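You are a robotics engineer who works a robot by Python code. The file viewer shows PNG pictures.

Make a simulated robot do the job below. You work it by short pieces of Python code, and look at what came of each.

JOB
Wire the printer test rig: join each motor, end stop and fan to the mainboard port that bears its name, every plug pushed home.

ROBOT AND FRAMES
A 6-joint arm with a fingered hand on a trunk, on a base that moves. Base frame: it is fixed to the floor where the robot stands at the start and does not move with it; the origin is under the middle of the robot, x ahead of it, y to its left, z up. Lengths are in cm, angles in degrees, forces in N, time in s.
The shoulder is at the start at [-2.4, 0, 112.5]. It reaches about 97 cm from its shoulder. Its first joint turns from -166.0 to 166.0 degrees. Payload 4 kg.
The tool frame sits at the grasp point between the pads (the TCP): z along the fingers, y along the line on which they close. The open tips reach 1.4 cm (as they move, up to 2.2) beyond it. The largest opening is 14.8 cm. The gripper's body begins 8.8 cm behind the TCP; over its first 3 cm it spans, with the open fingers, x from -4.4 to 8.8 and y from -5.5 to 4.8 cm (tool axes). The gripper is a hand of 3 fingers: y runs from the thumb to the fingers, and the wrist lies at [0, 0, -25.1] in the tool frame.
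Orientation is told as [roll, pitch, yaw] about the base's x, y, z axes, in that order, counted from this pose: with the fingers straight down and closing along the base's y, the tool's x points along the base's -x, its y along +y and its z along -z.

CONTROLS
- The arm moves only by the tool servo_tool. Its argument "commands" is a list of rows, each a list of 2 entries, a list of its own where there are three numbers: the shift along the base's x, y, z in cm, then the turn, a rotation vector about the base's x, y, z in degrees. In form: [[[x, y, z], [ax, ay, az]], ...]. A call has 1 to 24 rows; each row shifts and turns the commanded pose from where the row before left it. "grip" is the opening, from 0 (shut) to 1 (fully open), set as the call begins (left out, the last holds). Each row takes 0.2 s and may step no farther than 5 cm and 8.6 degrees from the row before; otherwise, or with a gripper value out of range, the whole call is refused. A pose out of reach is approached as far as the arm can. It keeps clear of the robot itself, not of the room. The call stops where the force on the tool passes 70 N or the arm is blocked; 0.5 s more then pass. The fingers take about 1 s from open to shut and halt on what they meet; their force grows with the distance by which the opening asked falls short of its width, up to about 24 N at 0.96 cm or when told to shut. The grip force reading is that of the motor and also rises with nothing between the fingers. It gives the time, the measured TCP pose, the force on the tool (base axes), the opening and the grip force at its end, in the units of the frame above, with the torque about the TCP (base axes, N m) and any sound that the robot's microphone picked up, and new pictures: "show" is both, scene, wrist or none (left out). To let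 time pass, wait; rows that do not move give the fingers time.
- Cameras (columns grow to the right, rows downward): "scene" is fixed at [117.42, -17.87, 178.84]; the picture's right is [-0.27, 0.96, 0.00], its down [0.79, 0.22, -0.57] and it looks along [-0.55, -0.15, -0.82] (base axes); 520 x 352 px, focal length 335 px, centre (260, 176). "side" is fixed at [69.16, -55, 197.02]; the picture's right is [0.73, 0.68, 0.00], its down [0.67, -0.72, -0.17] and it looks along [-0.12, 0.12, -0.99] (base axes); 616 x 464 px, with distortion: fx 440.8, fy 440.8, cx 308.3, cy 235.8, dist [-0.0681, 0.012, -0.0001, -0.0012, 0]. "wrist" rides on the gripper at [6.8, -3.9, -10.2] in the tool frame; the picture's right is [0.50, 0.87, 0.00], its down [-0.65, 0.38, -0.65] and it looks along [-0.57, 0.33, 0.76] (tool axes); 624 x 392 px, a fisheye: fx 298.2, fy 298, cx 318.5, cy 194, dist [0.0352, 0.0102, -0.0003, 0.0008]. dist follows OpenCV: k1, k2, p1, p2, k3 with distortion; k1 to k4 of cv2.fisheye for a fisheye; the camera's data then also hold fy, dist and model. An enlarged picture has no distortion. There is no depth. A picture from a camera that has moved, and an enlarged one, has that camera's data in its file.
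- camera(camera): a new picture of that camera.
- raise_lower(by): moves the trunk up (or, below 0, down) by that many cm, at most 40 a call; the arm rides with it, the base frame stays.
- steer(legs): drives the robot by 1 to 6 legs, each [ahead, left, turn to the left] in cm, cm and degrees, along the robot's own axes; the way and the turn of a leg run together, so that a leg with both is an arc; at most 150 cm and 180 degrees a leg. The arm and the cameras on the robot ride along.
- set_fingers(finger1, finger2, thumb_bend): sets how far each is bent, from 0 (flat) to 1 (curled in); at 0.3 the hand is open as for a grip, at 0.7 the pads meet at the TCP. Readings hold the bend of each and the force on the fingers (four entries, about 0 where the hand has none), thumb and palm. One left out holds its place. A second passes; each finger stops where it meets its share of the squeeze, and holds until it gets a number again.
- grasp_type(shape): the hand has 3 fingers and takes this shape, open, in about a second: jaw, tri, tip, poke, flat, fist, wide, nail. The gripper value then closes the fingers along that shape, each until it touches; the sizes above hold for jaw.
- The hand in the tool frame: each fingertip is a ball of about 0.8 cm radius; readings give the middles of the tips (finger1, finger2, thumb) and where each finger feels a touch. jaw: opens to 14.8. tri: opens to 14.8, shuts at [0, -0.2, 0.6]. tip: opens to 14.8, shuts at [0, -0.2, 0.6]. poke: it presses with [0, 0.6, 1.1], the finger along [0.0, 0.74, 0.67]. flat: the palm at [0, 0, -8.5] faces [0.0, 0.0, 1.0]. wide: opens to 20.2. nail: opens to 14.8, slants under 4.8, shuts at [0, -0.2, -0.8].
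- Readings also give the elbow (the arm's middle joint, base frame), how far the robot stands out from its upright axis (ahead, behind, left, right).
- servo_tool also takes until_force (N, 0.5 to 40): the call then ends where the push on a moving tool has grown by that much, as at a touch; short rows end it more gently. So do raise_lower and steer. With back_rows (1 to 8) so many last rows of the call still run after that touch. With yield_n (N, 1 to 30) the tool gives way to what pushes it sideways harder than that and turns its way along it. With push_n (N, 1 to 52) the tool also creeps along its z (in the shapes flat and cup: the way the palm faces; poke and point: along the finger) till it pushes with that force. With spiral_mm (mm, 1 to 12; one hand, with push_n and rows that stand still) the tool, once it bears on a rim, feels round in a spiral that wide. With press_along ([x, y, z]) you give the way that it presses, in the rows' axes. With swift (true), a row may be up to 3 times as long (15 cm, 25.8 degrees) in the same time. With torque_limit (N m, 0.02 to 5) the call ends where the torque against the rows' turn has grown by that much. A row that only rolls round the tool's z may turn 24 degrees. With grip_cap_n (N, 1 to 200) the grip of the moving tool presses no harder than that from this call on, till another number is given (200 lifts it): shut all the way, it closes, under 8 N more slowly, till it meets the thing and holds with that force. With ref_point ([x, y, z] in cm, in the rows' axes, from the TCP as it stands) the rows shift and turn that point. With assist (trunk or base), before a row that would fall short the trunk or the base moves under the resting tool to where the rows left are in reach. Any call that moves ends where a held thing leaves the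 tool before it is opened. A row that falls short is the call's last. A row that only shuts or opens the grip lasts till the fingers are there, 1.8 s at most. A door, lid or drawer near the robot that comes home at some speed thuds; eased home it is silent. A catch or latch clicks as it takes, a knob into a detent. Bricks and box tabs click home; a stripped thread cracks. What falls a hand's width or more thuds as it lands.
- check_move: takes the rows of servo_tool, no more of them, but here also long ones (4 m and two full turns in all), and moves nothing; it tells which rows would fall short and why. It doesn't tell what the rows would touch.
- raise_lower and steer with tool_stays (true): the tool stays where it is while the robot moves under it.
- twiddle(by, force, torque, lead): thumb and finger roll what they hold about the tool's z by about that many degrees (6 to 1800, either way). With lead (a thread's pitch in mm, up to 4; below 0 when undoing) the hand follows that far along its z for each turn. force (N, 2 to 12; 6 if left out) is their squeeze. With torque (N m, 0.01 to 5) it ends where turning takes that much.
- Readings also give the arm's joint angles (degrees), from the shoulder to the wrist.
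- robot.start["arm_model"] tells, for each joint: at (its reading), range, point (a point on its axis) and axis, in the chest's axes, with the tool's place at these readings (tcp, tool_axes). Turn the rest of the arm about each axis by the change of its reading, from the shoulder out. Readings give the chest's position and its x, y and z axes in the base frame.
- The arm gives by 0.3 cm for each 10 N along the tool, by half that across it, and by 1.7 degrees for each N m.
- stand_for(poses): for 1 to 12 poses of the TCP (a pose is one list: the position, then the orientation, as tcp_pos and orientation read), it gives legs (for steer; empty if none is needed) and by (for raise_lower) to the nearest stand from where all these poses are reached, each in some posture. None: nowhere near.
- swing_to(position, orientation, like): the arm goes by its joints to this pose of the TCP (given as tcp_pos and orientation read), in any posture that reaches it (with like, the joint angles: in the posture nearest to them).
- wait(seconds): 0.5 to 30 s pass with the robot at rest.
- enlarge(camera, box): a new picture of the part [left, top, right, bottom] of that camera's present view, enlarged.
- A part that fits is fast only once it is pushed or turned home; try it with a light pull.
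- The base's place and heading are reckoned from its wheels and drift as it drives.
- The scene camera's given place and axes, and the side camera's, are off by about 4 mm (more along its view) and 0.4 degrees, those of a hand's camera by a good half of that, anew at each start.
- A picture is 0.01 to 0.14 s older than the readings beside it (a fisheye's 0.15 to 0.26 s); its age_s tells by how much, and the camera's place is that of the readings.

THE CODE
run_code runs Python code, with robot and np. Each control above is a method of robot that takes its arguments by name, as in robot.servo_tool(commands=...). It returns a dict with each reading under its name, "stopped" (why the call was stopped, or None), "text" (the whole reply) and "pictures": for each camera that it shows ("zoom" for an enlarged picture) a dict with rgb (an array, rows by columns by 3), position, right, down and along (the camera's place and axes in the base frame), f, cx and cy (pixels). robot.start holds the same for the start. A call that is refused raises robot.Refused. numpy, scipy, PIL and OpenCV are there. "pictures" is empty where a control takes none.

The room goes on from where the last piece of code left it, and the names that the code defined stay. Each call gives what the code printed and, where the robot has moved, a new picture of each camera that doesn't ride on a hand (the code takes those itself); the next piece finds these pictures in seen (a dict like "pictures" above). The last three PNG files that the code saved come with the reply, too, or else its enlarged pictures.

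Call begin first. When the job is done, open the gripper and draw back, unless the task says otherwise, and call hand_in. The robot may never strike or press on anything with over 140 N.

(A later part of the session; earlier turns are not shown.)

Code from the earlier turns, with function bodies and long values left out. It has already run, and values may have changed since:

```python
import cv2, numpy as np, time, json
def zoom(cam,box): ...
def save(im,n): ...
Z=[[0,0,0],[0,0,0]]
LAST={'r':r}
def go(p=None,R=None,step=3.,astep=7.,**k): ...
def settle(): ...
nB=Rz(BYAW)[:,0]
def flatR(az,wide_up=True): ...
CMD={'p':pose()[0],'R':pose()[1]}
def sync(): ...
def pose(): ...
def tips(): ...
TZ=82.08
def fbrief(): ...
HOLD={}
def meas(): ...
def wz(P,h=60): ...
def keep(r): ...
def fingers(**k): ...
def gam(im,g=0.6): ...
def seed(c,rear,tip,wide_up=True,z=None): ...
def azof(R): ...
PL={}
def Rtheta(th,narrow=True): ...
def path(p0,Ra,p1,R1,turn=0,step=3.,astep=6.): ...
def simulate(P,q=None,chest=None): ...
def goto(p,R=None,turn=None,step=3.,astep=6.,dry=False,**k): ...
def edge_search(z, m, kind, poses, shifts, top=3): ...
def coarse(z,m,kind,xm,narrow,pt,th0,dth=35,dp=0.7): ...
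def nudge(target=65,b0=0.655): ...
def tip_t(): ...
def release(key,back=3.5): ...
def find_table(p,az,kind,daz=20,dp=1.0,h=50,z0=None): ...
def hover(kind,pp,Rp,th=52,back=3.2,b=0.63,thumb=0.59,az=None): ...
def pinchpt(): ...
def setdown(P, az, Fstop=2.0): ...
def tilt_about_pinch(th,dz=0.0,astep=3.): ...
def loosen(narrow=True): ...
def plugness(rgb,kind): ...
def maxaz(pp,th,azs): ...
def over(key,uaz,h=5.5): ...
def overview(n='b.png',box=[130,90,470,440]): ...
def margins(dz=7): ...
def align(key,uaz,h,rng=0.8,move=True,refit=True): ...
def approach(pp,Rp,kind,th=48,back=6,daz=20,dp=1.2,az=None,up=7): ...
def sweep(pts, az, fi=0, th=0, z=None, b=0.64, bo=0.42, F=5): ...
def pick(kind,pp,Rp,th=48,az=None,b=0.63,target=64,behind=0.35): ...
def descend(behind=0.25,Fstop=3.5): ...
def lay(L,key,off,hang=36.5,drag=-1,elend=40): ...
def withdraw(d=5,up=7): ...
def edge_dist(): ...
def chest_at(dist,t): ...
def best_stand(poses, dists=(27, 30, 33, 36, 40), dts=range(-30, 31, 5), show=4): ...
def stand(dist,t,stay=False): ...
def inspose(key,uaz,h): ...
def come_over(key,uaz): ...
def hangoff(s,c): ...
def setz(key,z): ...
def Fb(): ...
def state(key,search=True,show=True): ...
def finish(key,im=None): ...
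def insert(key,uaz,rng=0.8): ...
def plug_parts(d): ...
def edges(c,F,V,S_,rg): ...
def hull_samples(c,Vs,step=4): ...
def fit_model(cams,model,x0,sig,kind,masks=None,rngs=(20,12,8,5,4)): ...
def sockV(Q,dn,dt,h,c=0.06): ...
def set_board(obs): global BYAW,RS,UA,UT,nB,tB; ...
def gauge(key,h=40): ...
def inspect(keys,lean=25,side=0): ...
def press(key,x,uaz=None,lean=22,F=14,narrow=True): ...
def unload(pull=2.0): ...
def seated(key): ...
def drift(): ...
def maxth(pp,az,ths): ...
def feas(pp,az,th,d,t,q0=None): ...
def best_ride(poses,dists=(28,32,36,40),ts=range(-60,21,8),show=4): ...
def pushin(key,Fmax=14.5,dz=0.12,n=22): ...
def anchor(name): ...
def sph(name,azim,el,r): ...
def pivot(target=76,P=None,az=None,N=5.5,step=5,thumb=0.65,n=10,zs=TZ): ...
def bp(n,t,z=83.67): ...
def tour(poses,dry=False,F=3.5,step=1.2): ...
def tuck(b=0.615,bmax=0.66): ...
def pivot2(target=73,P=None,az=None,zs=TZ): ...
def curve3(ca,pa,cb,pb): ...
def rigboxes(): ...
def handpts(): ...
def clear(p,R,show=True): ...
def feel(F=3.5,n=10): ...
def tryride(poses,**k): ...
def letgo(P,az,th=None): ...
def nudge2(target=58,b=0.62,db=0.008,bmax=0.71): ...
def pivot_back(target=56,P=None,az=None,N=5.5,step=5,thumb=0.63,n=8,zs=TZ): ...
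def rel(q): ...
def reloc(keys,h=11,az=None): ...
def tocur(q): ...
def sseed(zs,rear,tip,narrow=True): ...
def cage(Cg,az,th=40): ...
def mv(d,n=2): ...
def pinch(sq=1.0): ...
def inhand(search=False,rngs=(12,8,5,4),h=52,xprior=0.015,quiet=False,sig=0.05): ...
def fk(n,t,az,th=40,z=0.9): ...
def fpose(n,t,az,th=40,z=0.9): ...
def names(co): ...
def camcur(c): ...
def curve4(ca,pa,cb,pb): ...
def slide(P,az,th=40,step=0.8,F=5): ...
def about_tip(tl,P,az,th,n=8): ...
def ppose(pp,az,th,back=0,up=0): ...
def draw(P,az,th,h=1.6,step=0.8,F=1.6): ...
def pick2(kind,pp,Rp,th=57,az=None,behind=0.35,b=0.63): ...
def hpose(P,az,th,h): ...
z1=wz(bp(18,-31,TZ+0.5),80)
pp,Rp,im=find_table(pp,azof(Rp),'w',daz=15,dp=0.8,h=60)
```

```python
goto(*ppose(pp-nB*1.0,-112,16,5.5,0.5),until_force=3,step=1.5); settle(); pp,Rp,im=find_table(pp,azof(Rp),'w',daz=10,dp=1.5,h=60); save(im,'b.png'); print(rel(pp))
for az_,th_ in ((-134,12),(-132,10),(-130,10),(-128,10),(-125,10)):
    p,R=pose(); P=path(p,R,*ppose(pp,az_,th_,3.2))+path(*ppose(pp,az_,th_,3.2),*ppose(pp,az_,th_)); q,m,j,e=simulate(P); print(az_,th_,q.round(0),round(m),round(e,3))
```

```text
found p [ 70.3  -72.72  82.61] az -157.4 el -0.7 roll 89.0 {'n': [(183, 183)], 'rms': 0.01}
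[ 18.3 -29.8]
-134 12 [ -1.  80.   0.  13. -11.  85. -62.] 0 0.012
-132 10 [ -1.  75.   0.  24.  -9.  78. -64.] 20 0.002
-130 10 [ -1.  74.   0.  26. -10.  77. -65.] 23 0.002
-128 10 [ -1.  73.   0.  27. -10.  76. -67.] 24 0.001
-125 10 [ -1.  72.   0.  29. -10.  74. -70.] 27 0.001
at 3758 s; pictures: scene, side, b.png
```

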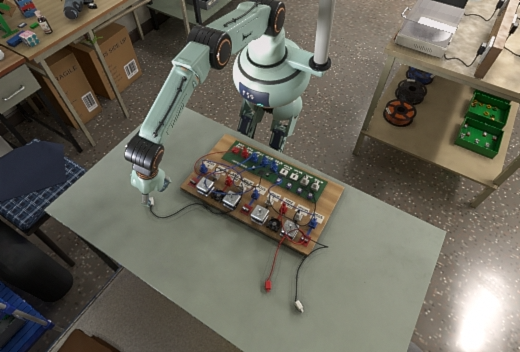

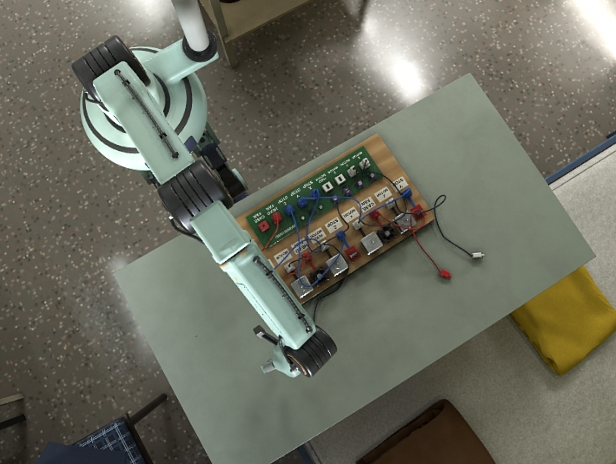

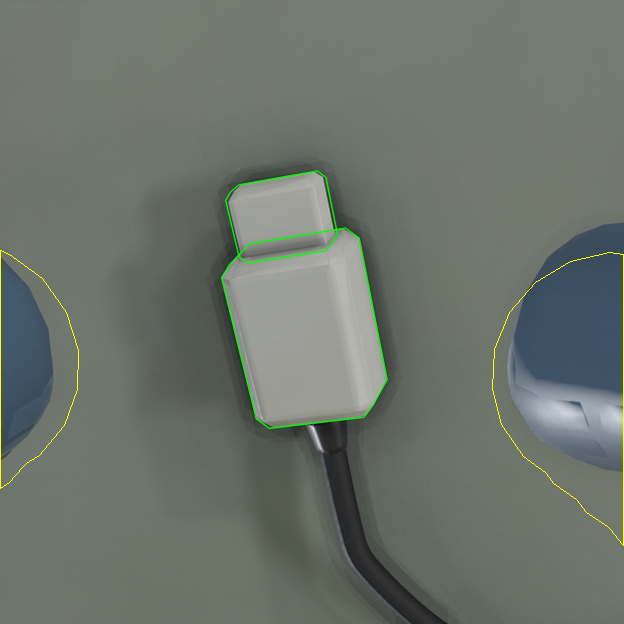

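```python
pick2('w',pp,Rp,th=10,az=-131,behind=0.15,b=0.618)
```

```text
plug p [ 70.31 -72.79  82.56] az -156.6 el -2.5 roll 86.8 {'n': [(163, 181)], 'rms': 0.01}
down: tips z [82.99 83.05] F [-0.25, -0.36, 0.66] touch None 
plug p [ 70.18 -72.87  82.48] az -156.9 el -1.4 roll 87.8 {'n': [(174, 174)], 'rms': 0.009}
correct along -0.04 side 0.14
feel 82.96:3.7 83.02:6.7 82.97:7.3 [5.1, 0.3] [[0.97, 1.13, 1.33], [-1.27, 1.29, 1.04], None]
before squeeze [82.97 82.97] [0.06, 1.53, 7.3]
inhand p [ 0.06 -0.56  1.09] xm 0.00 theta 4.2 ax 7.8 roll -1.2 pinch along -0.66 up 0.40 {'n': [(109, 179)], 'rms': 0.013}
bend [0.68, 0.67, 0.58] tips [[1.36, 0.1, 0.63], [-1.37, 0.04, 0.64], [0.02, -2.82, 0.53]] ff [8.2, 8.4, 0.0, 0.0, 0.3, 0.0] touch [[0.81, 0.09, 0.6], [-0.8, 0.22, 0.55], [0.01, -2.36, 1.08]] F [-0.4, 0.0, 0.5]
at 3776 s; pictures: scene, side, a.png
```

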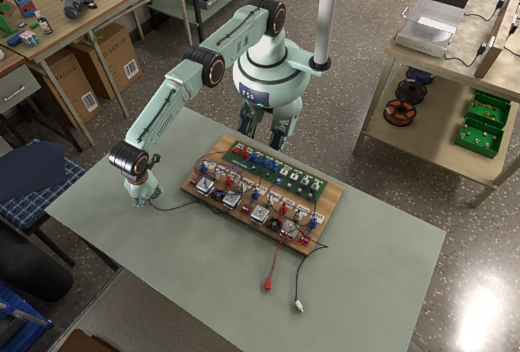

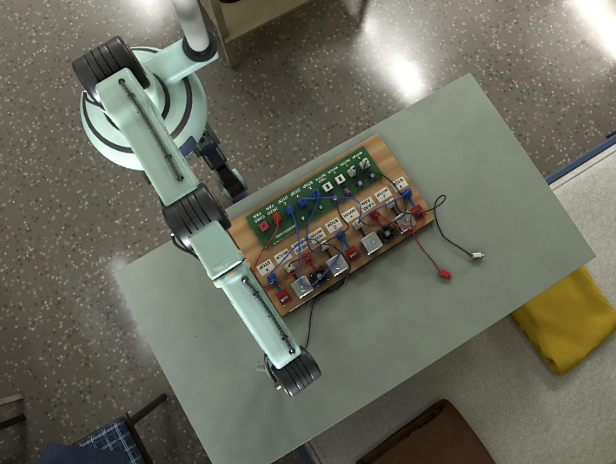

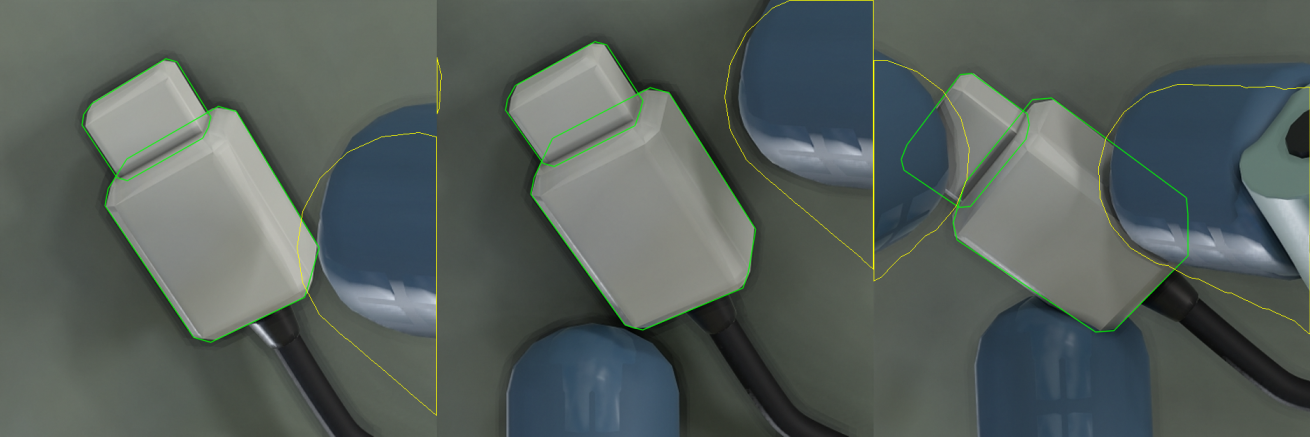

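```python
fingers(thumb_bend=0.55); draw(bp(20.0,-31.8),-85,12,h=1.6,step=1.0,F=1.5); i0=inhand(); draw(bp(21.3,-32),-52,14,h=1.6,step=1.0,F=1.5); i1=inhand()
save(np.hstack([i0,i1]),'a.png'); save(gam(wz(meas()[0],130)['rgb'],0.8),'b.png'); save(zoom('scene',[110,165,250,260])['rgb'],'c.png')
```

```text
0.6 0.3 0.4 0.4 0.5 0.5 0.1 0.3 0.6 0.4 0.7 0.2 0.4 0.4 0.6 0.3 [ 20.  -31.8]
inhand p [ 0.17 -0.7   0.96] xm -0.06 theta 3.6 ax 15.2 roll 5.5 pinch along -0.76 up 0.36 {'n': [(114, 177)], 'rms': 0.017}
0.3 0.3 0.3 0.4 0.5 0.3 0.7 0.3 0.4 0.6 0.2 [ 21.3 -32. ]
inhand p [ 0.13 -0.67  1.02] xm -0.06 theta 9.8 ax 18.1 roll -4.8 pinch along -0.77 up 0.36 {'n': [(135, 179)], 'rms': 0.014}
at 3801 s; pictures: scene, side, a.png, b.png, c.png
```

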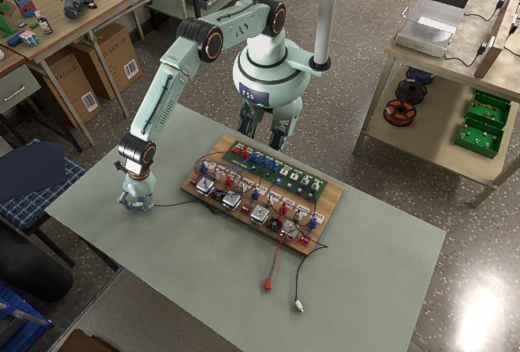

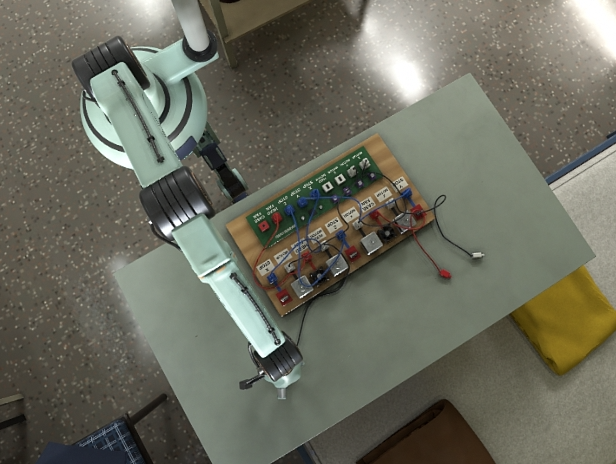

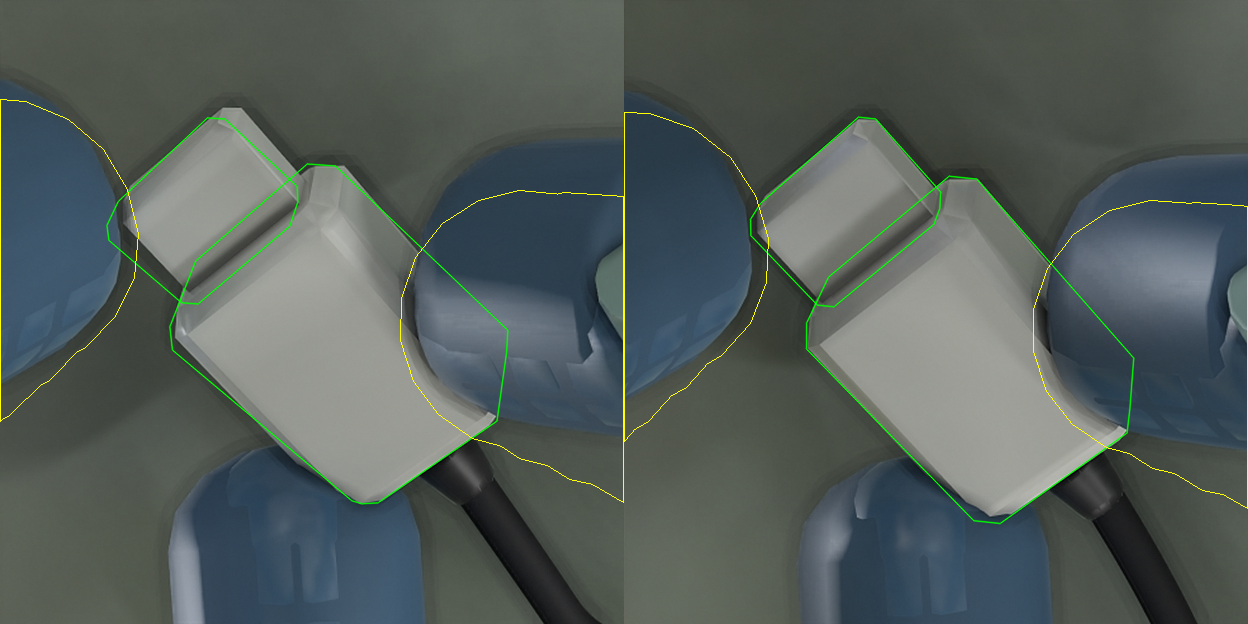

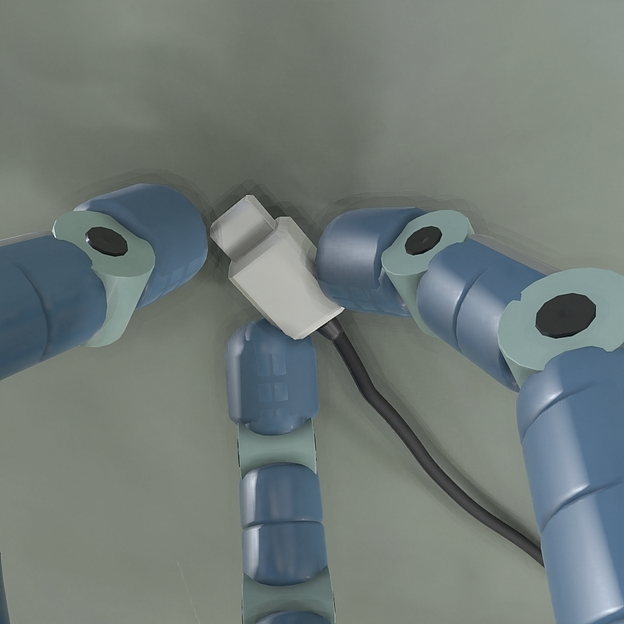

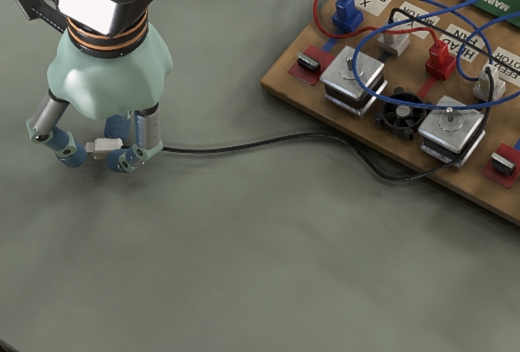

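```python
p,R=pose()
for az_ in (-25,-18,-12):
    q,m,j,e=simulate(path(p,R,*hpose(bp(15,-32.5),az_,14,1.6),0,2,4)); print(az_,q.round(0),round(m),round(e,3))
print(clear(*hpose(bp(15,-32.5),-15,14,1.6)))
draw(bp(15,-32.5),-17,14,h=1.6,step=1.0,F=1.5); i1=inhand()
save(gam(wz(meas()[0],150)['rgb'],0.8),'b.png'); save(zoom('scene',[110,150,250,250])['rgb'],'c.png')
```

```text
-25 [   4.   48.    0.   79.   -0.   31. -177.] -5 0.002
-18 [   5.   48.    0.   79.    4.   31. -188.] -16 0.002
-12 [   6.   49.    0.   79.    7.   32. -198.] -26 0.002
[(4.3, 'wood', [-4.7, 2.3, -4.3]), (4.4, 'wood', [-3.1, 1.35, -1.8])]
4.3
Traceback (most recent call last):
  File "code323", line 5, in <module>
    draw(bp(15,-32.5),-17,14,h=1.6,step=1.0,F=1.5); i1=inhand()
    ~~~~^^^^^^^^^^^^^^^^^^^^^^^^^^^^^^^^^^^^^^^^^^
  File "code274", line 6, in draw
    if m<2 or e>0.01: raise Halt('draw %s'%[q,m,j,e])
                      ^^^^^^^^^^^^^^^^^^^^^^^^^^^^^^^
Halt: draw [array([   5.06,   48.52,    0.  ,   78.94,    4.29,   31.2 , -189.94]), np.float64(-17.94121557451831), np.float64(4.716382363047501), np.float64(0.0011312801307708051)]
at 3801 s; pictures: none, as the robot has not moved
```

```python
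stand(28,-60,True); sync(); p,R=pose()
for az_ in (-30,-25,-20,-15):
    q,m,j,e=simulate(path(p,R,*hpose(bp(12.5,-33.5),az_,14,1.6),0,2,4)); print(az_,q.round(0),round(m),round(e,3))
    if m>4: best=az_
print(clear(*hpose(bp(12.5,-33.5),best,14,1.6)))
draw(bp(12.5,-33.5),best,14,h=1.6,step=1.0,F=1.5); i1=inhand()
save(gam(wz(meas()[0],150)['rgb'],0.8),'b.png'); save(zoom('scene',[110,150,250,250])['rgb'],'c.png')
```

```text
base [2.45, -63.12, -18.8] None
stand [ 27.8 -60. ]
-30 [ -10.   46.    0.   84.  -13.   30. -148.] 24 0.0
-25 [ -10.   46.    0.   85.  -11.   29. -156.] 16 0.002
-20 [  -9.   46.    0.   85.   -8.   28. -163.] 9 0.002
-15 [  -8.   45.    0.   86.   -5.   28. -172.] 0 0.002
[(4.7, 'wood', [-4.7, 2.3, -4.3]), (4.8, 'wood', [-3.1, 1.35, -1.8])]
4.7
0.6 0.5 0.3 0.2 0.4 0.3 0.3 0.5 0.3 0.2 0.3 [ 12.5 -33.5]
inhand p [ 0.12 -0.66  1.02] xm -0.05 theta 13.0 ax 17.8 roll -6.6 pinch along -0.78 up 0.33 {'n': [(132, 181)], 'rms': 0.014}
at 3815 s; pictures: scene, side, b.png, c.png
```

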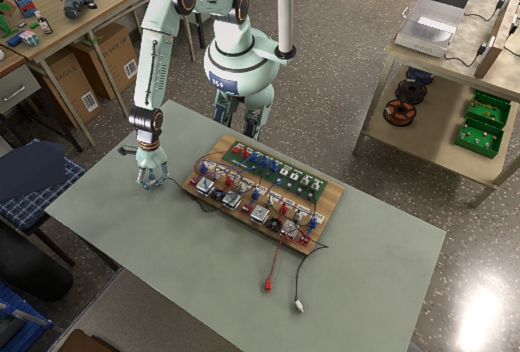

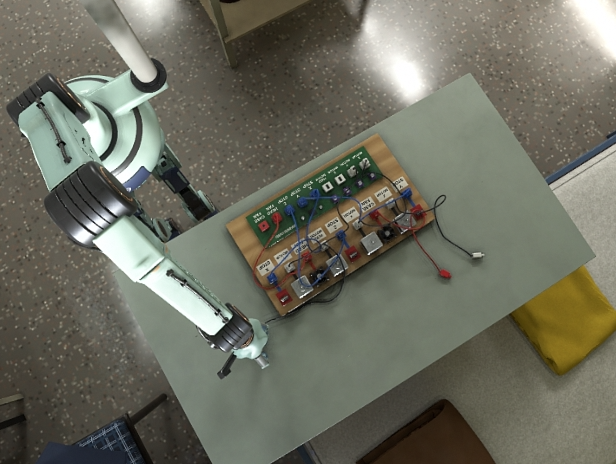

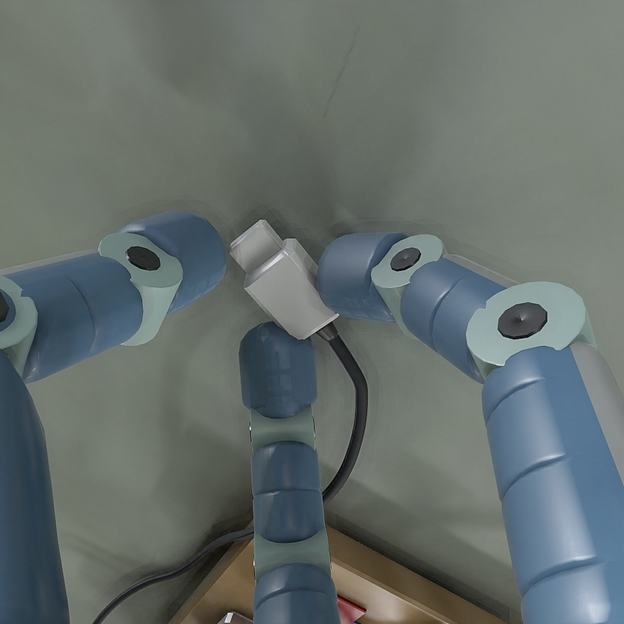

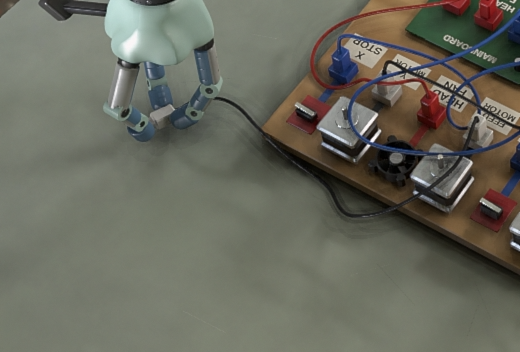

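```python
draw(bp(17,-33),-45,14,h=1.5,step=1.0,F=1.5); draw(bp(19,-32),-58,14,h=1.2,step=1.0,F=1.5)
R=pose()[1]; go(pose()[0]+[0,0,-0.3],step=0.15,until_force=2); settle(); print(tips()[:,2]-TZ,LAST['r']['mean force'])
fingers(finger1=0.64,finger2=0.64); fingers(finger1=0.61,finger2=0.61); go(pose()[0]+[0,0,2.5],step=0.8); fingers(finger1=0.58,finger2=0.58,thumb_bend=0.56)
goto(*fpose(16,-28,-70,30,8),until_force=3,step=1.2); settle(); z1=wz(bp(19,-31,TZ+0.5),80); save(gam(z1['rgb'],0.8),'a.png'); save(zoom('scene',[120,165,250,260])['rgb'],'c.png')
```

```text
0.6 0.0 0.5 0.2 0.2 0.4 0.4 0.5 0.3 [ 17. -33.]
0.5 0.5 0.5 0.1 0.4 [ 19. -32.]
[1.   1.48 2.07] [0.16, 0.64, -0.09]
at 3836 s; pictures: scene, side, a.png, c.png
```

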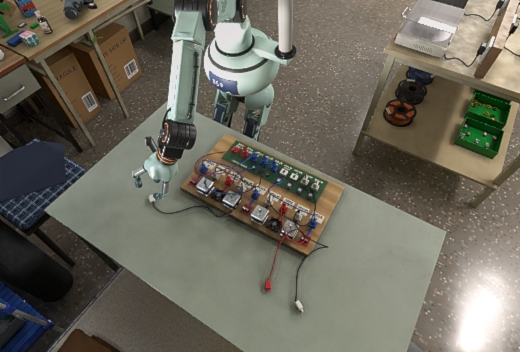

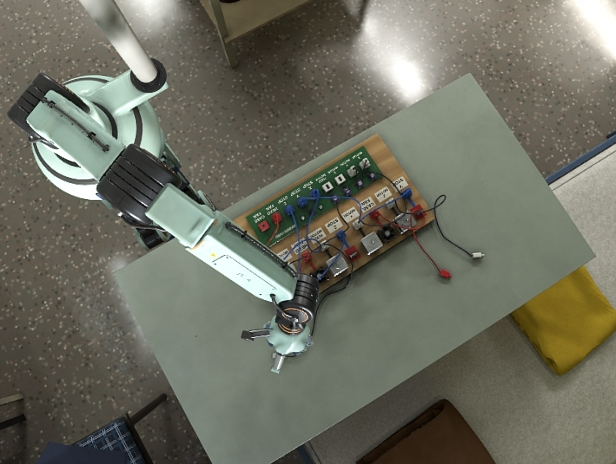

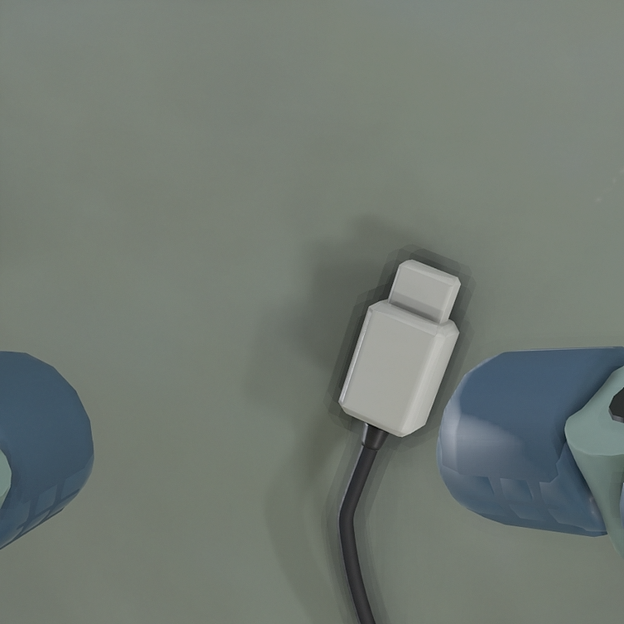

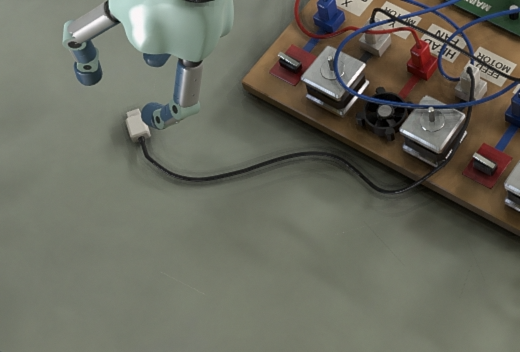

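```python
pp,Rp=seed(z1,(385,425),(428,272),wide_up=False); pp,Rp,im=find_table(pp,azof(Rp),'w',daz=15,dp=0.8,h=60); print(rel(pp))
go(pose()[0]+[0,0,1]); stand(27.7,-50,True); sync()
goto(*ppose(pp-nB*1.0,-112,16,5.5,0.5),until_force=3,step=1.5); settle(); pp,Rp,im=find_table(pp,azof(Rp),'w',daz=10,dp=1.5,h=60); save(im,'b.png'); print(rel(pp))
for az_,th_ in ((-140,12),(-135,12),(-130,14),(-130,12),(-125,14),(-125,16)):
    p,R=pose(); P=path(p,R,*ppose(pp,az_,th_,3.2))+path(*ppose(pp,az_,th_,3.2),*ppose(pp,az_,th_)); q,m,j,e=simulate(P); print(az_,th_,q.round(0),round(m),round(e,3))
```

```text
found p [ 69.16 -72.76  82.58] az -143.4 el -0.4 roll 89.5 {'n': [(187, 187)], 'rms': 0.011}
[ 17.3 -30.2]
base [4.55, -53.61, -18.8] None
stand [ 28.4 -50.3]
found p [ 69.2  -72.95  82.59] az -143.5 el -0.1 roll 87.2 {'n': [(183, 183)], 'rms': 0.009}
[ 17.4 -30.3]
-140 12 [ -5.  76.   0.  23. -10.  82. -52.] 14 0.002
-135 12 [ -5.  73.   0.  27. -11.  79. -56.] 22 0.001
-130 14 [ -6.  74.   0.  26. -13.  79. -60.] 21 0.002
-130 12 [ -5.  72.   0.  31. -12.  76. -60.] 27 0.002
-125 14 [ -6.  72.   0.  31. -14.  76. -64.] 27 0.002
-125 16 [ -7.  74.   0.  27. -16.  78. -63.] 23 0.001
at 3842 s; pictures: scene, side, b.png
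```

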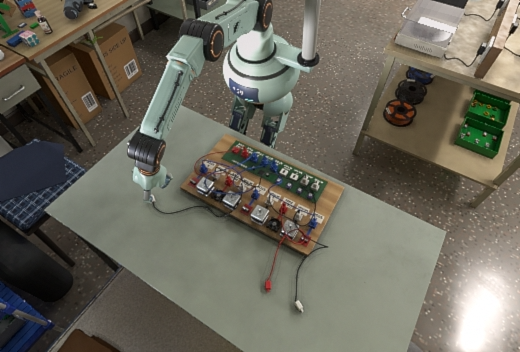

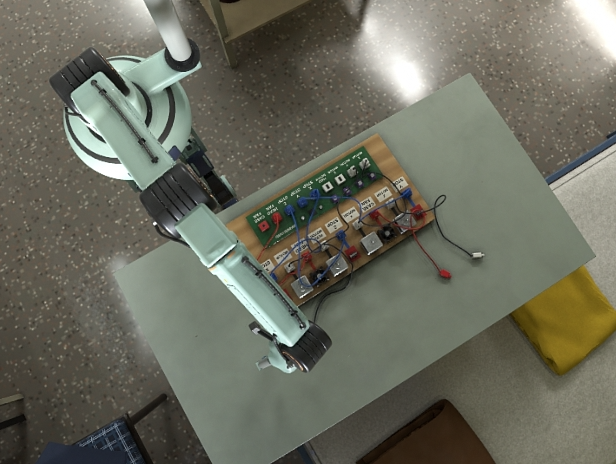

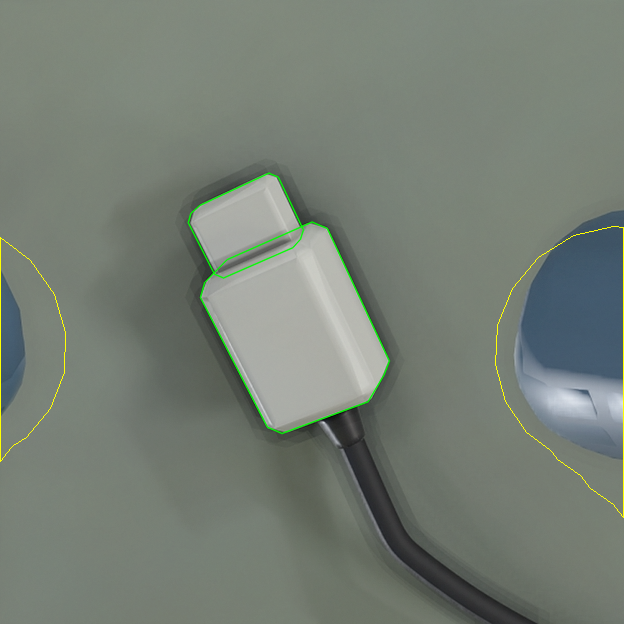

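```python
pick2('w',pp,Rp,th=12,az=-136,behind=-0.25,b=0.62); fingers(thumb_bend=0.55)
draw(bp(19,-32),-80,14,h=1.5,step=1.0,F=1.5); draw(bp(20,-32.5),-36,15,h=1.5,step=1.0,F=1.2); i0=inhand(); save(i0,'b.png'); save(zoom('scene',[110,165,250,260])['rgb'],'c.png')
```

```text
plug p [ 69.21 -73.01  82.61] az -143.1 el -1.1 roll 81.1 {'n': [(163, 183)], 'rms': 0.006}
down: tips z [83.   82.99] F [0.01, 0.28, 0.58] touch [[2.02, 1.64, 1.45], None, None] 
plug p [ 69.19 -73.    82.56] az -143.3 el -0.5 roll 86.5 {'n': [(176, 176)], 'rms': 0.006}
correct along 0.03 side 0.04
!! [] stopped in row 3: the held thing left the tool; the commanded pose is now the measured one
!! [] stopped in row 2: the held thing left the tool; the commanded pose is now the measured one
!! [] stopped in row 1: the held thing left the tool; the commanded pose is now the measured one
feel 82.97:5.1 83.04:0.5 83.06:2.1 82.90:3.8 82.98:6.5 82.96:6.0 83.03:3.3 83.00:0.7 82.92:2.1 82.87:3.6 83.01:4.7 82.91:6.5 [2.4, 4.5] [[1.33, 1.2, 1.48], [-1.12, 1.37, 1.59], None]
before squeeze [83.01 82.81] [-0.08, -0.56, 6.48]
bend [0.72, 0.73, 0.59] tips [[0.63, -0.02, 0.14], [-0.45, -0.19, 0.16], [0.0, -2.74, 0.54]] ff [0.1, 0.1, 0.0, 0.0, 0.0, 0.0] touch None F [0.4, -0.8, 0.0]
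Traceback (most recent call last):
  File "code327", line 1, in <module>
    pick2('w',pp,Rp,th=12,az=-136,behind=-0.25,b=0.62); fingers(thumb_bend=0.55)
    ~~~~~^^^^^^^^^^^^^^^^^^^^^^^^^^^^^^^^^^^^^^^^^^^^^
  File "code279", line 8, in pick2
    PL['p']=p2; pinch(1.0); go(pose()[0]+[0,0,2.2],step=0.8); settle(); im2=inhand(True); fbrief()
                ~~~~~^^^^^
  File "code227", line 15, in pinch
    if min(LAST['r']['finger forces'][:2])<6: fbrief(); raise Halt('weak pinch')
                                                        ^^^^^^^^^^^^^^^^^^^^^^^^
Halt: weak pinch
at 3866 s; pictures: scene, side, 5150_zoom.png, 5155_zoom.png
```

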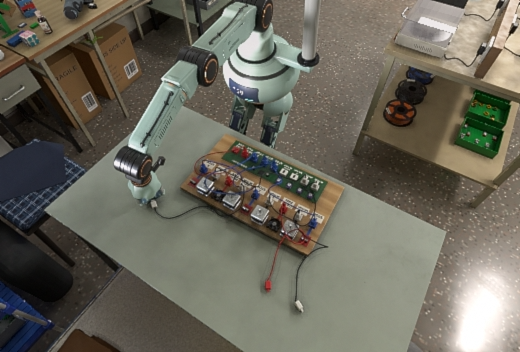

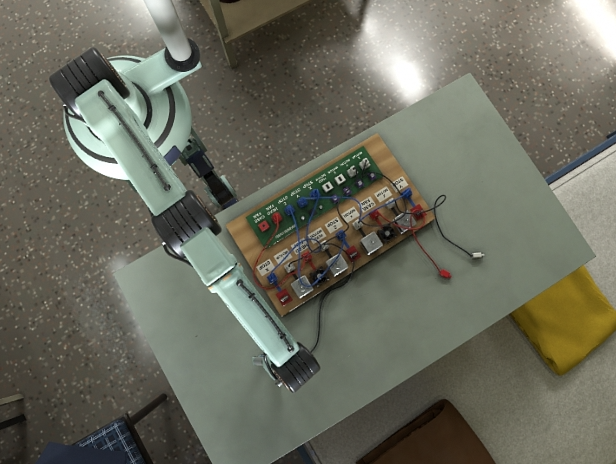

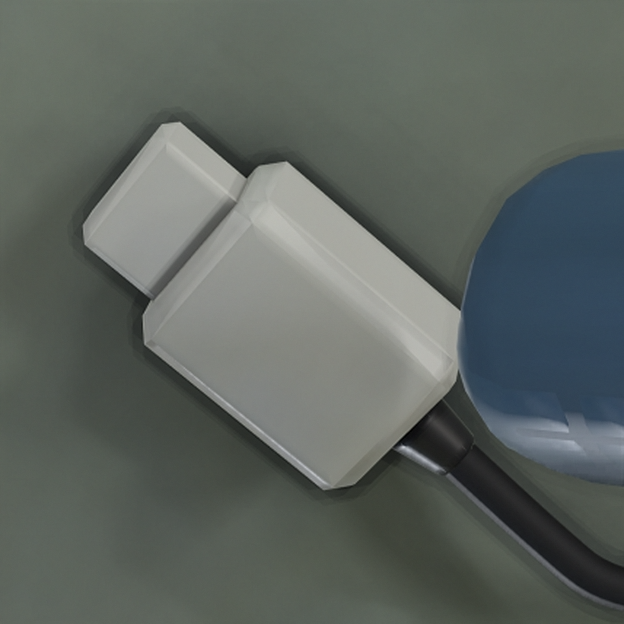

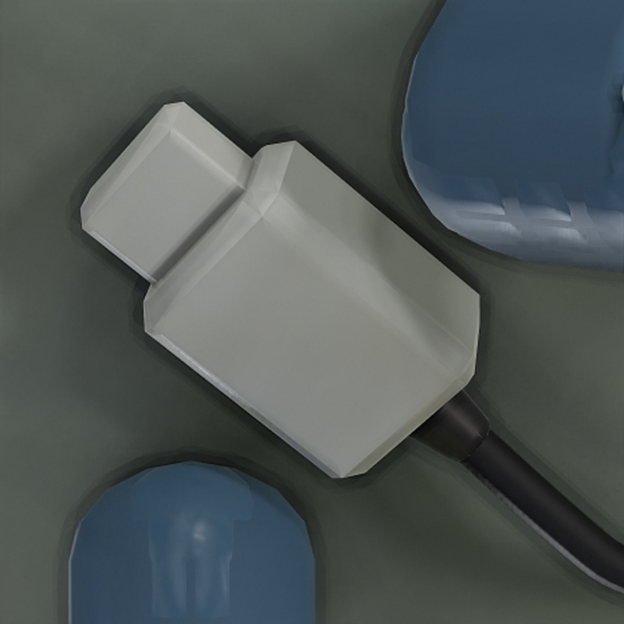

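```python
sync(); go(pose()[0]+[0,0,2.5],step=0.8); fingers(finger1=0.58,finger2=0.58,thumb_bend=0.56); goto(*ppose(bp(16.5,-29,TZ+0.6),-105,20,6,1.5),until_force=3,step=1.2); settle()
z1=wz(bp(18,-29,TZ+0.5),80); save(gam(z1['rgb'],0.8),'a.png'); save(zoom('scene',[120,165,250,260])['rgb'],'c.png')
```

```text
at 3871 s; pictures: scene, side, a.png, c.png
```

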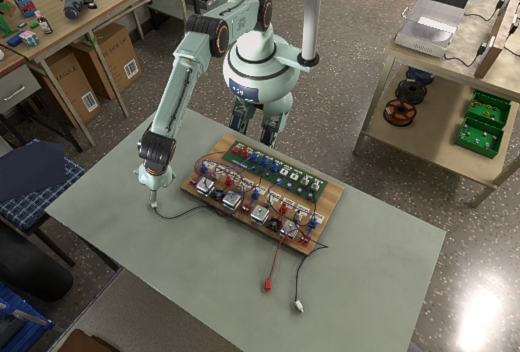

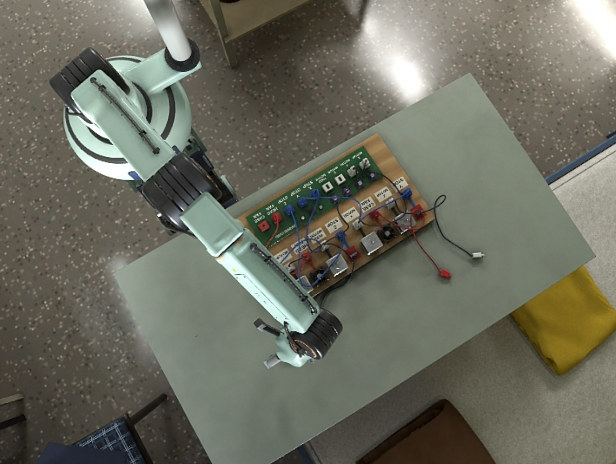

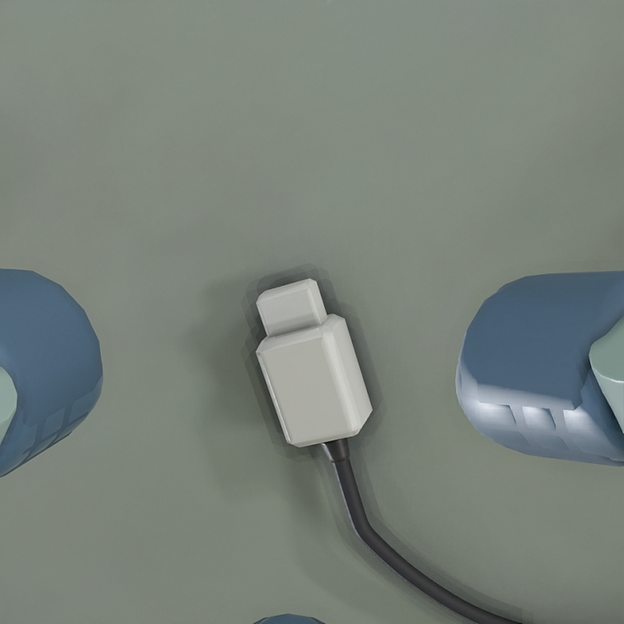

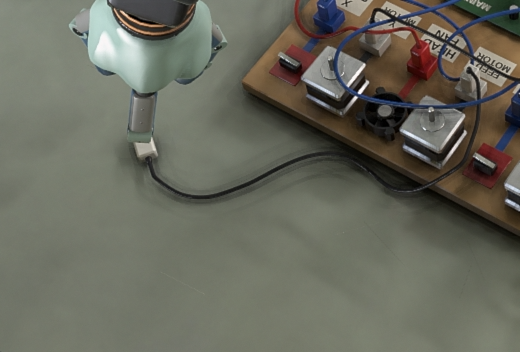

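```python
pp,Rp=seed(z1,(332,432),(288,292),wide_up=False); pp,Rp,im=find_table(pp,azof(Rp),'w',daz=15,dp=0.8,h=60); print(rel(pp))
def softpick(kind,pp,Rp,th,az,behind=0.1,sq=0.70):
    pp=pp.copy(); pp[2]=TZ+0.57; im0=hover(kind,pp,Rp,th=th,az=az,b=0.62,thumb=0.56); PL['R']=flatR(az,False); descend(behind=behind)
    fingers(finger1=0.642,finger2=0.642); r=settle()
    for i in range(12):
        if r.get('mean force',r['contact_force'])[2]>5: break
        r=keep(robot.servo_tool(commands=[[[0,0,-0.1],[0,0,0]],Z,Z])); CMD['p']=CMD['p']+[0,0,-0.1]
        if r['stopped']: sync(); r=settle()
    print(tips()[:2,2]-TZ,r['contact_force'])
    fingers(finger1=sq,finger2=sq); fbrief(); p,R=meas(); pt=R.T@(PL['p']-p); pt[0]=pinchpt()[0]; pt[1]-=0.3; HOLD.update(kind=kind,p=pt,R=Rtheta(th,False))
    sync(); go(pose()[0]+[0,0,1.3],step=0.6); settle(); im=inhand(True); fbrief(); save(np.hstack([im0,im]),'a.png')
for az_,th_ in ((-135,12),(-130,12),(-125,12),(-125,14),(-120,14)):
    p,R=pose(); P=path(p,R,*ppose(pp,az_,th_,3.2))+path(*ppose(pp,az_,th_,3.2),*ppose(pp,az_,th_)); q,m,j,e=simulate(P); print(az_,th_,q.round(0),round(m),round(e,3))
```

```text
found p [ 71.01 -71.56  82.57] az -144.0 el -0.0 roll 88.0 {'n': [(182, 182)], 'rms': 0.009}
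[ 18.7 -28.4]
-135 12 [ -6.  82.   0.   8. -11.  88. -56.] 5 0.089
-130 12 [ -7.  84.   0.   5. -11.  89. -61.] -17 0.036
-125 12 [ -7.  80.   0.  13. -12.  84. -65.] 11 0.015
-125 14 [ -7.  85.   0.   3. -14.  90. -66.] -7 0.086
-120 14 [ -7.  82.   0.   9. -14.  86. -70.] 7 0.012
at 3871 s; pictures: 5182_zoom.png
```

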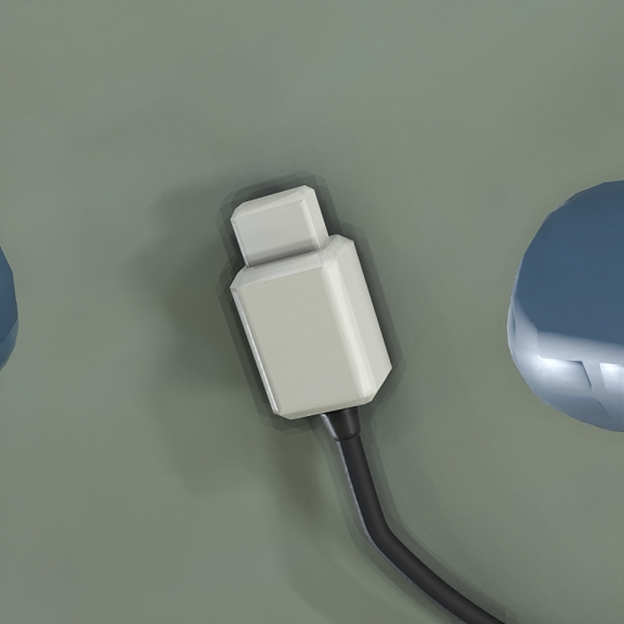

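```python
stand(27.3,-45.5,True); sync(); settle(); pp,Rp,im=find_table(pp,azof(Rp),'w',daz=10,dp=1.2,h=60); print(rel(pp)); ok=None
for az_,th_ in ((-135,12),(-132,10),(-128,11),(-124,11),(-124,8)):
    p,R=pose(); P=path(p,R,*ppose(pp,az_,th_,3.2))+path(*ppose(pp,az_,th_,3.2),*ppose(pp,az_,th_)); q,m,j,e=simulate(P); print(az_,th_,q.round(0),round(m),round(e,3))
    if ok is None and e<0.005 and m>10: ok=(az_,th_)
softpick('w',pp,Rp,ok[1],ok[0])
```

```text
base [7.48, -49.44, -18.6] None
stand [ 26.8 -45.4]
found p [ 71.05 -71.58  82.55] az -143.9 el -0.2 roll 88.6 {'n': [(182, 182)], 'rms': 0.01}
[ 18.7 -28.5]
-135 12 [ -3.  74.   0.  25. -11.  79. -58.] 20 0.001
-132 10 [ -2.  71.   0.  32. -10.  74. -62.] 29 0.001
-128 11 [ -3.  71.   0.  32. -11.  74. -65.] 29 0.002
-124 11 [ -3.  70.   0.  35. -11.  72. -68.] 32 0.001
-124 8 [ -2.  68.   0.  38.  -8.  69. -70.] 36 0.002
plug p [ 71.03 -71.63  82.63] az -143.5 el -1.2 roll 81.0 {'n': [(161, 183)], 'rms': 0.006}
down: tips z [83.06 83.02] F [-0.07, 0.06, -0.08] touch None 
[0.85 0.82] [-1.1, 0.3, 2.9]
bend [0.66, 0.65, 0.56] tips [[1.33, 0.71, 0.63], [-1.51, 0.72, 0.62], [-0.09, -3.38, 0.69]] ff [6.1, 6.2, 0.0, 0.0, 0.0, 0.0] touch [[0.76, 0.88, 1.04], [-1.04, 1.05, 1.04], None] F [0.5, 0.3, 6.4]
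inhand p [-0.08  0.55  1.15] xm -0.11 theta 14.2 ax 3.7 roll 3.6 pinch along -0.47 up 0.37 {'n': [(136, 179)], 'rms': 0.01}
bend [0.65, 0.64, 0.56] tips [[1.39, 0.9, 0.71], [-1.61, 0.94, 0.63], [-0.09, -3.38, 0.69]] ff [1.5, 1.7, 0.0, 0.0, 0.0, 0.0] touch [[0.64, 0.76, 0.67], [-0.92, 0.97, 0.74], None] F [-0.1, 0.1, 0.2]
at 3888 s; pictures: scene, side, a.png
```

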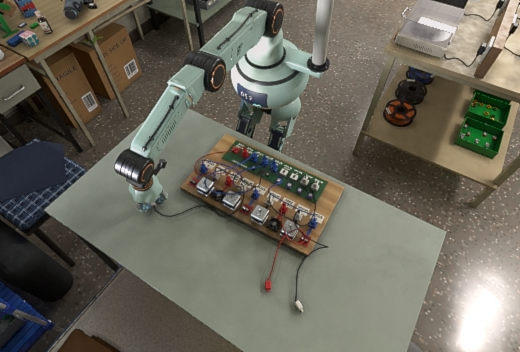

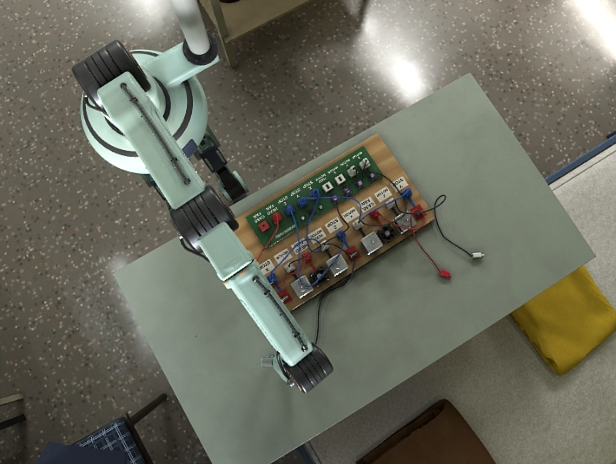

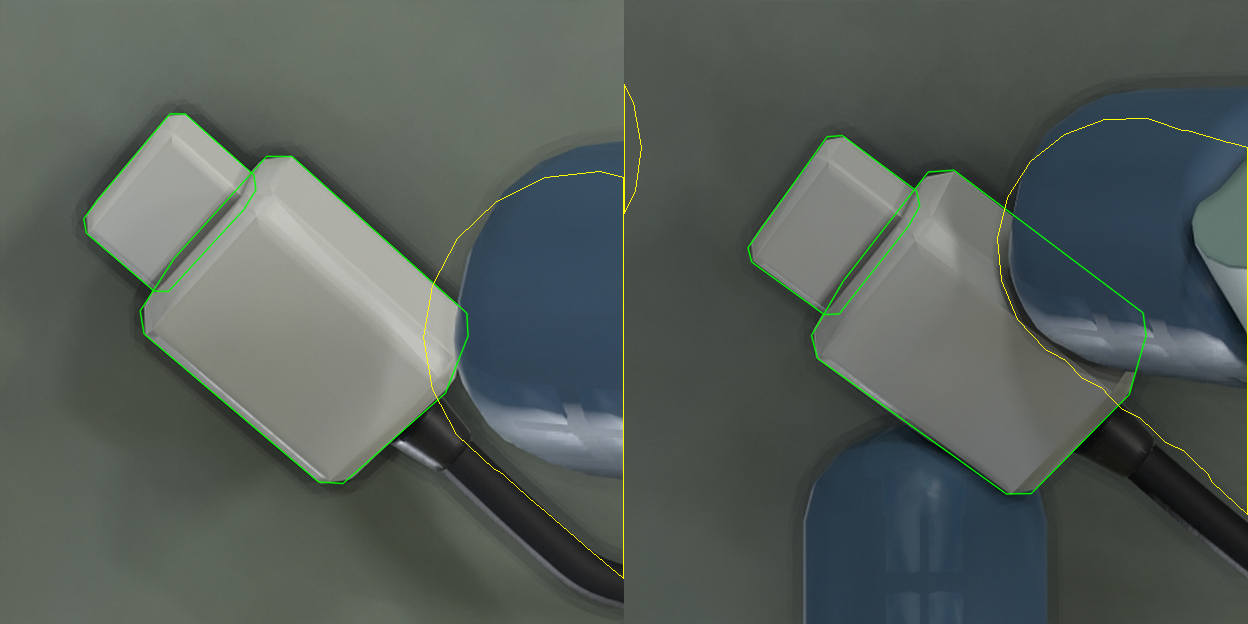

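```python
fingers(finger1=0.73,finger2=0.73); fbrief(); inhand(True)
draw(bp(19.5,-32),-85,14,h=1.5,step=1.0,F=1.5); draw(bp(20.5,-33),-38,15,h=1.5,step=1.0,F=1.2); i0=inhand(); fbrief(); save(i0,'b.png'); save(zoom('scene',[110,165,250,260])['rgb'],'c.png')
```

```text
bend [0.67, 0.65, 0.56] tips [[1.23, 0.54, 0.64], [-1.58, 0.81, 0.65], [-0.09, -3.38, 0.69]] ff [6.0, 5.8, 0.0, 0.0, 0.0, 0.1] touch [[0.67, 0.46, 0.75], [-0.89, 0.57, 0.68], None] F [-0.7, -0.1, -0.7]
inhand p [-0.15  0.12  1.19] xm -0.14 theta 11.6 ax -3.3 roll 5.7 pinch along -0.65 up 0.42 {'n': [(136, 180)], 'rms': 0.01}
0.5 0.5 0.3 0.2 0.5 0.5 0.5 0.1 0.5 0.2 0.3 0.2 0.2 0.4 0.2 0.1 0.2 [ 19.5 -32. ]
0.3 0.3 0.1 0.3 0.4 0.3 0.2 0.2 0.7 0.0 0.3 0.6 0.3 0.2 0.4 0.6 [ 20.5 -33. ]
inhand p [-0.1   0.24  1.2 ] xm -0.11 theta 13.9 ax -0.9 roll 5.1 pinch along -0.54 up 0.40 {'n': [(133, 178)], 'rms': 0.01}
bend [0.67, 0.65, 0.56] tips [[1.33, 0.54, 0.72], [-1.58, 0.81, 0.65], [-0.09, -3.38, 0.69]] ff [5.9, 5.9, 0.0, 0.0, 0.0, 0.0] touch [[0.7, 0.44, 0.76], [-0.91, 0.77, 0.74], None] F [0.3, 0.5, 1.0]
at 3919 s; pictures: scene, side, b.png, c.png
```

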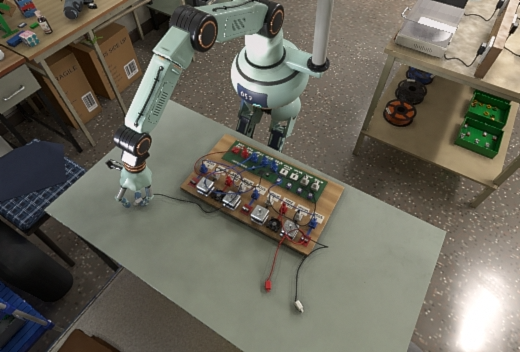

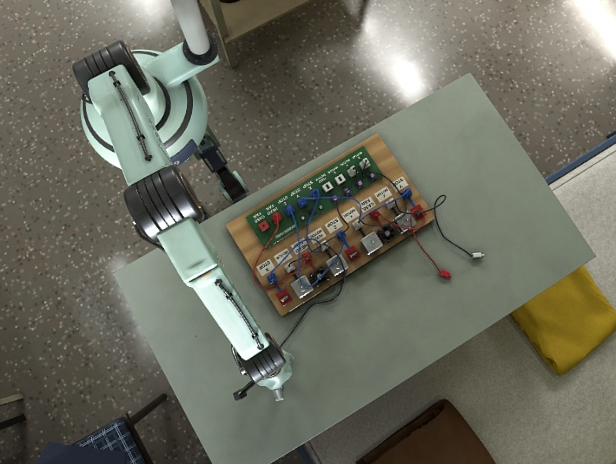

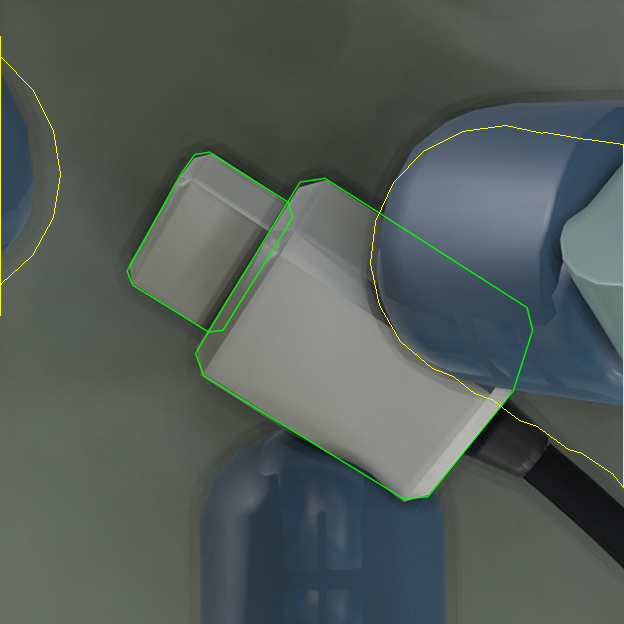

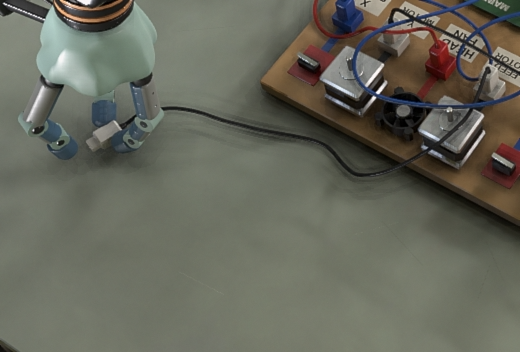

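```python
draw(bp(16.5,-42),-42,15,h=1.5,step=0.4,F=1.15); i0=inhand(); fbrief(); save(i0,'b.png'); save(zoom('scene',[90,150,250,260])['rgb'],'c.png')
```

```text
pull [-0.13  1.33 -0.11]
0.5 0.4 0.5 0.2 0.3 0.3 0.3 0.4 0.4 0.2 0.3 0.4 0.2 0.3 0.5 0.4 0.8 0.4 0.6 0.7 1.3 [ 17.1 -40.5]
inhand p [-0.07  0.35  1.19] xm -0.12 theta 16.3 ax 6.8 roll 5.1 pinch along -0.43 up 0.33 {'n': [(136, 182)], 'rms': 0.013}
bend [0.66, 0.65, 0.56] tips [[1.13, 0.74, 0.72], [-1.53, 0.59, 0.78], [-0.09, -3.38, 0.69]] ff [5.8, 6.6, 0.0, 0.0, 0.0, 0.0] touch [[0.69, 0.62, 0.66], [-0.96, 0.7, 0.72], None] F [0.1, 1.7, -0.2]
at 3938 s; pictures: scene, side, b.png, c.png
```

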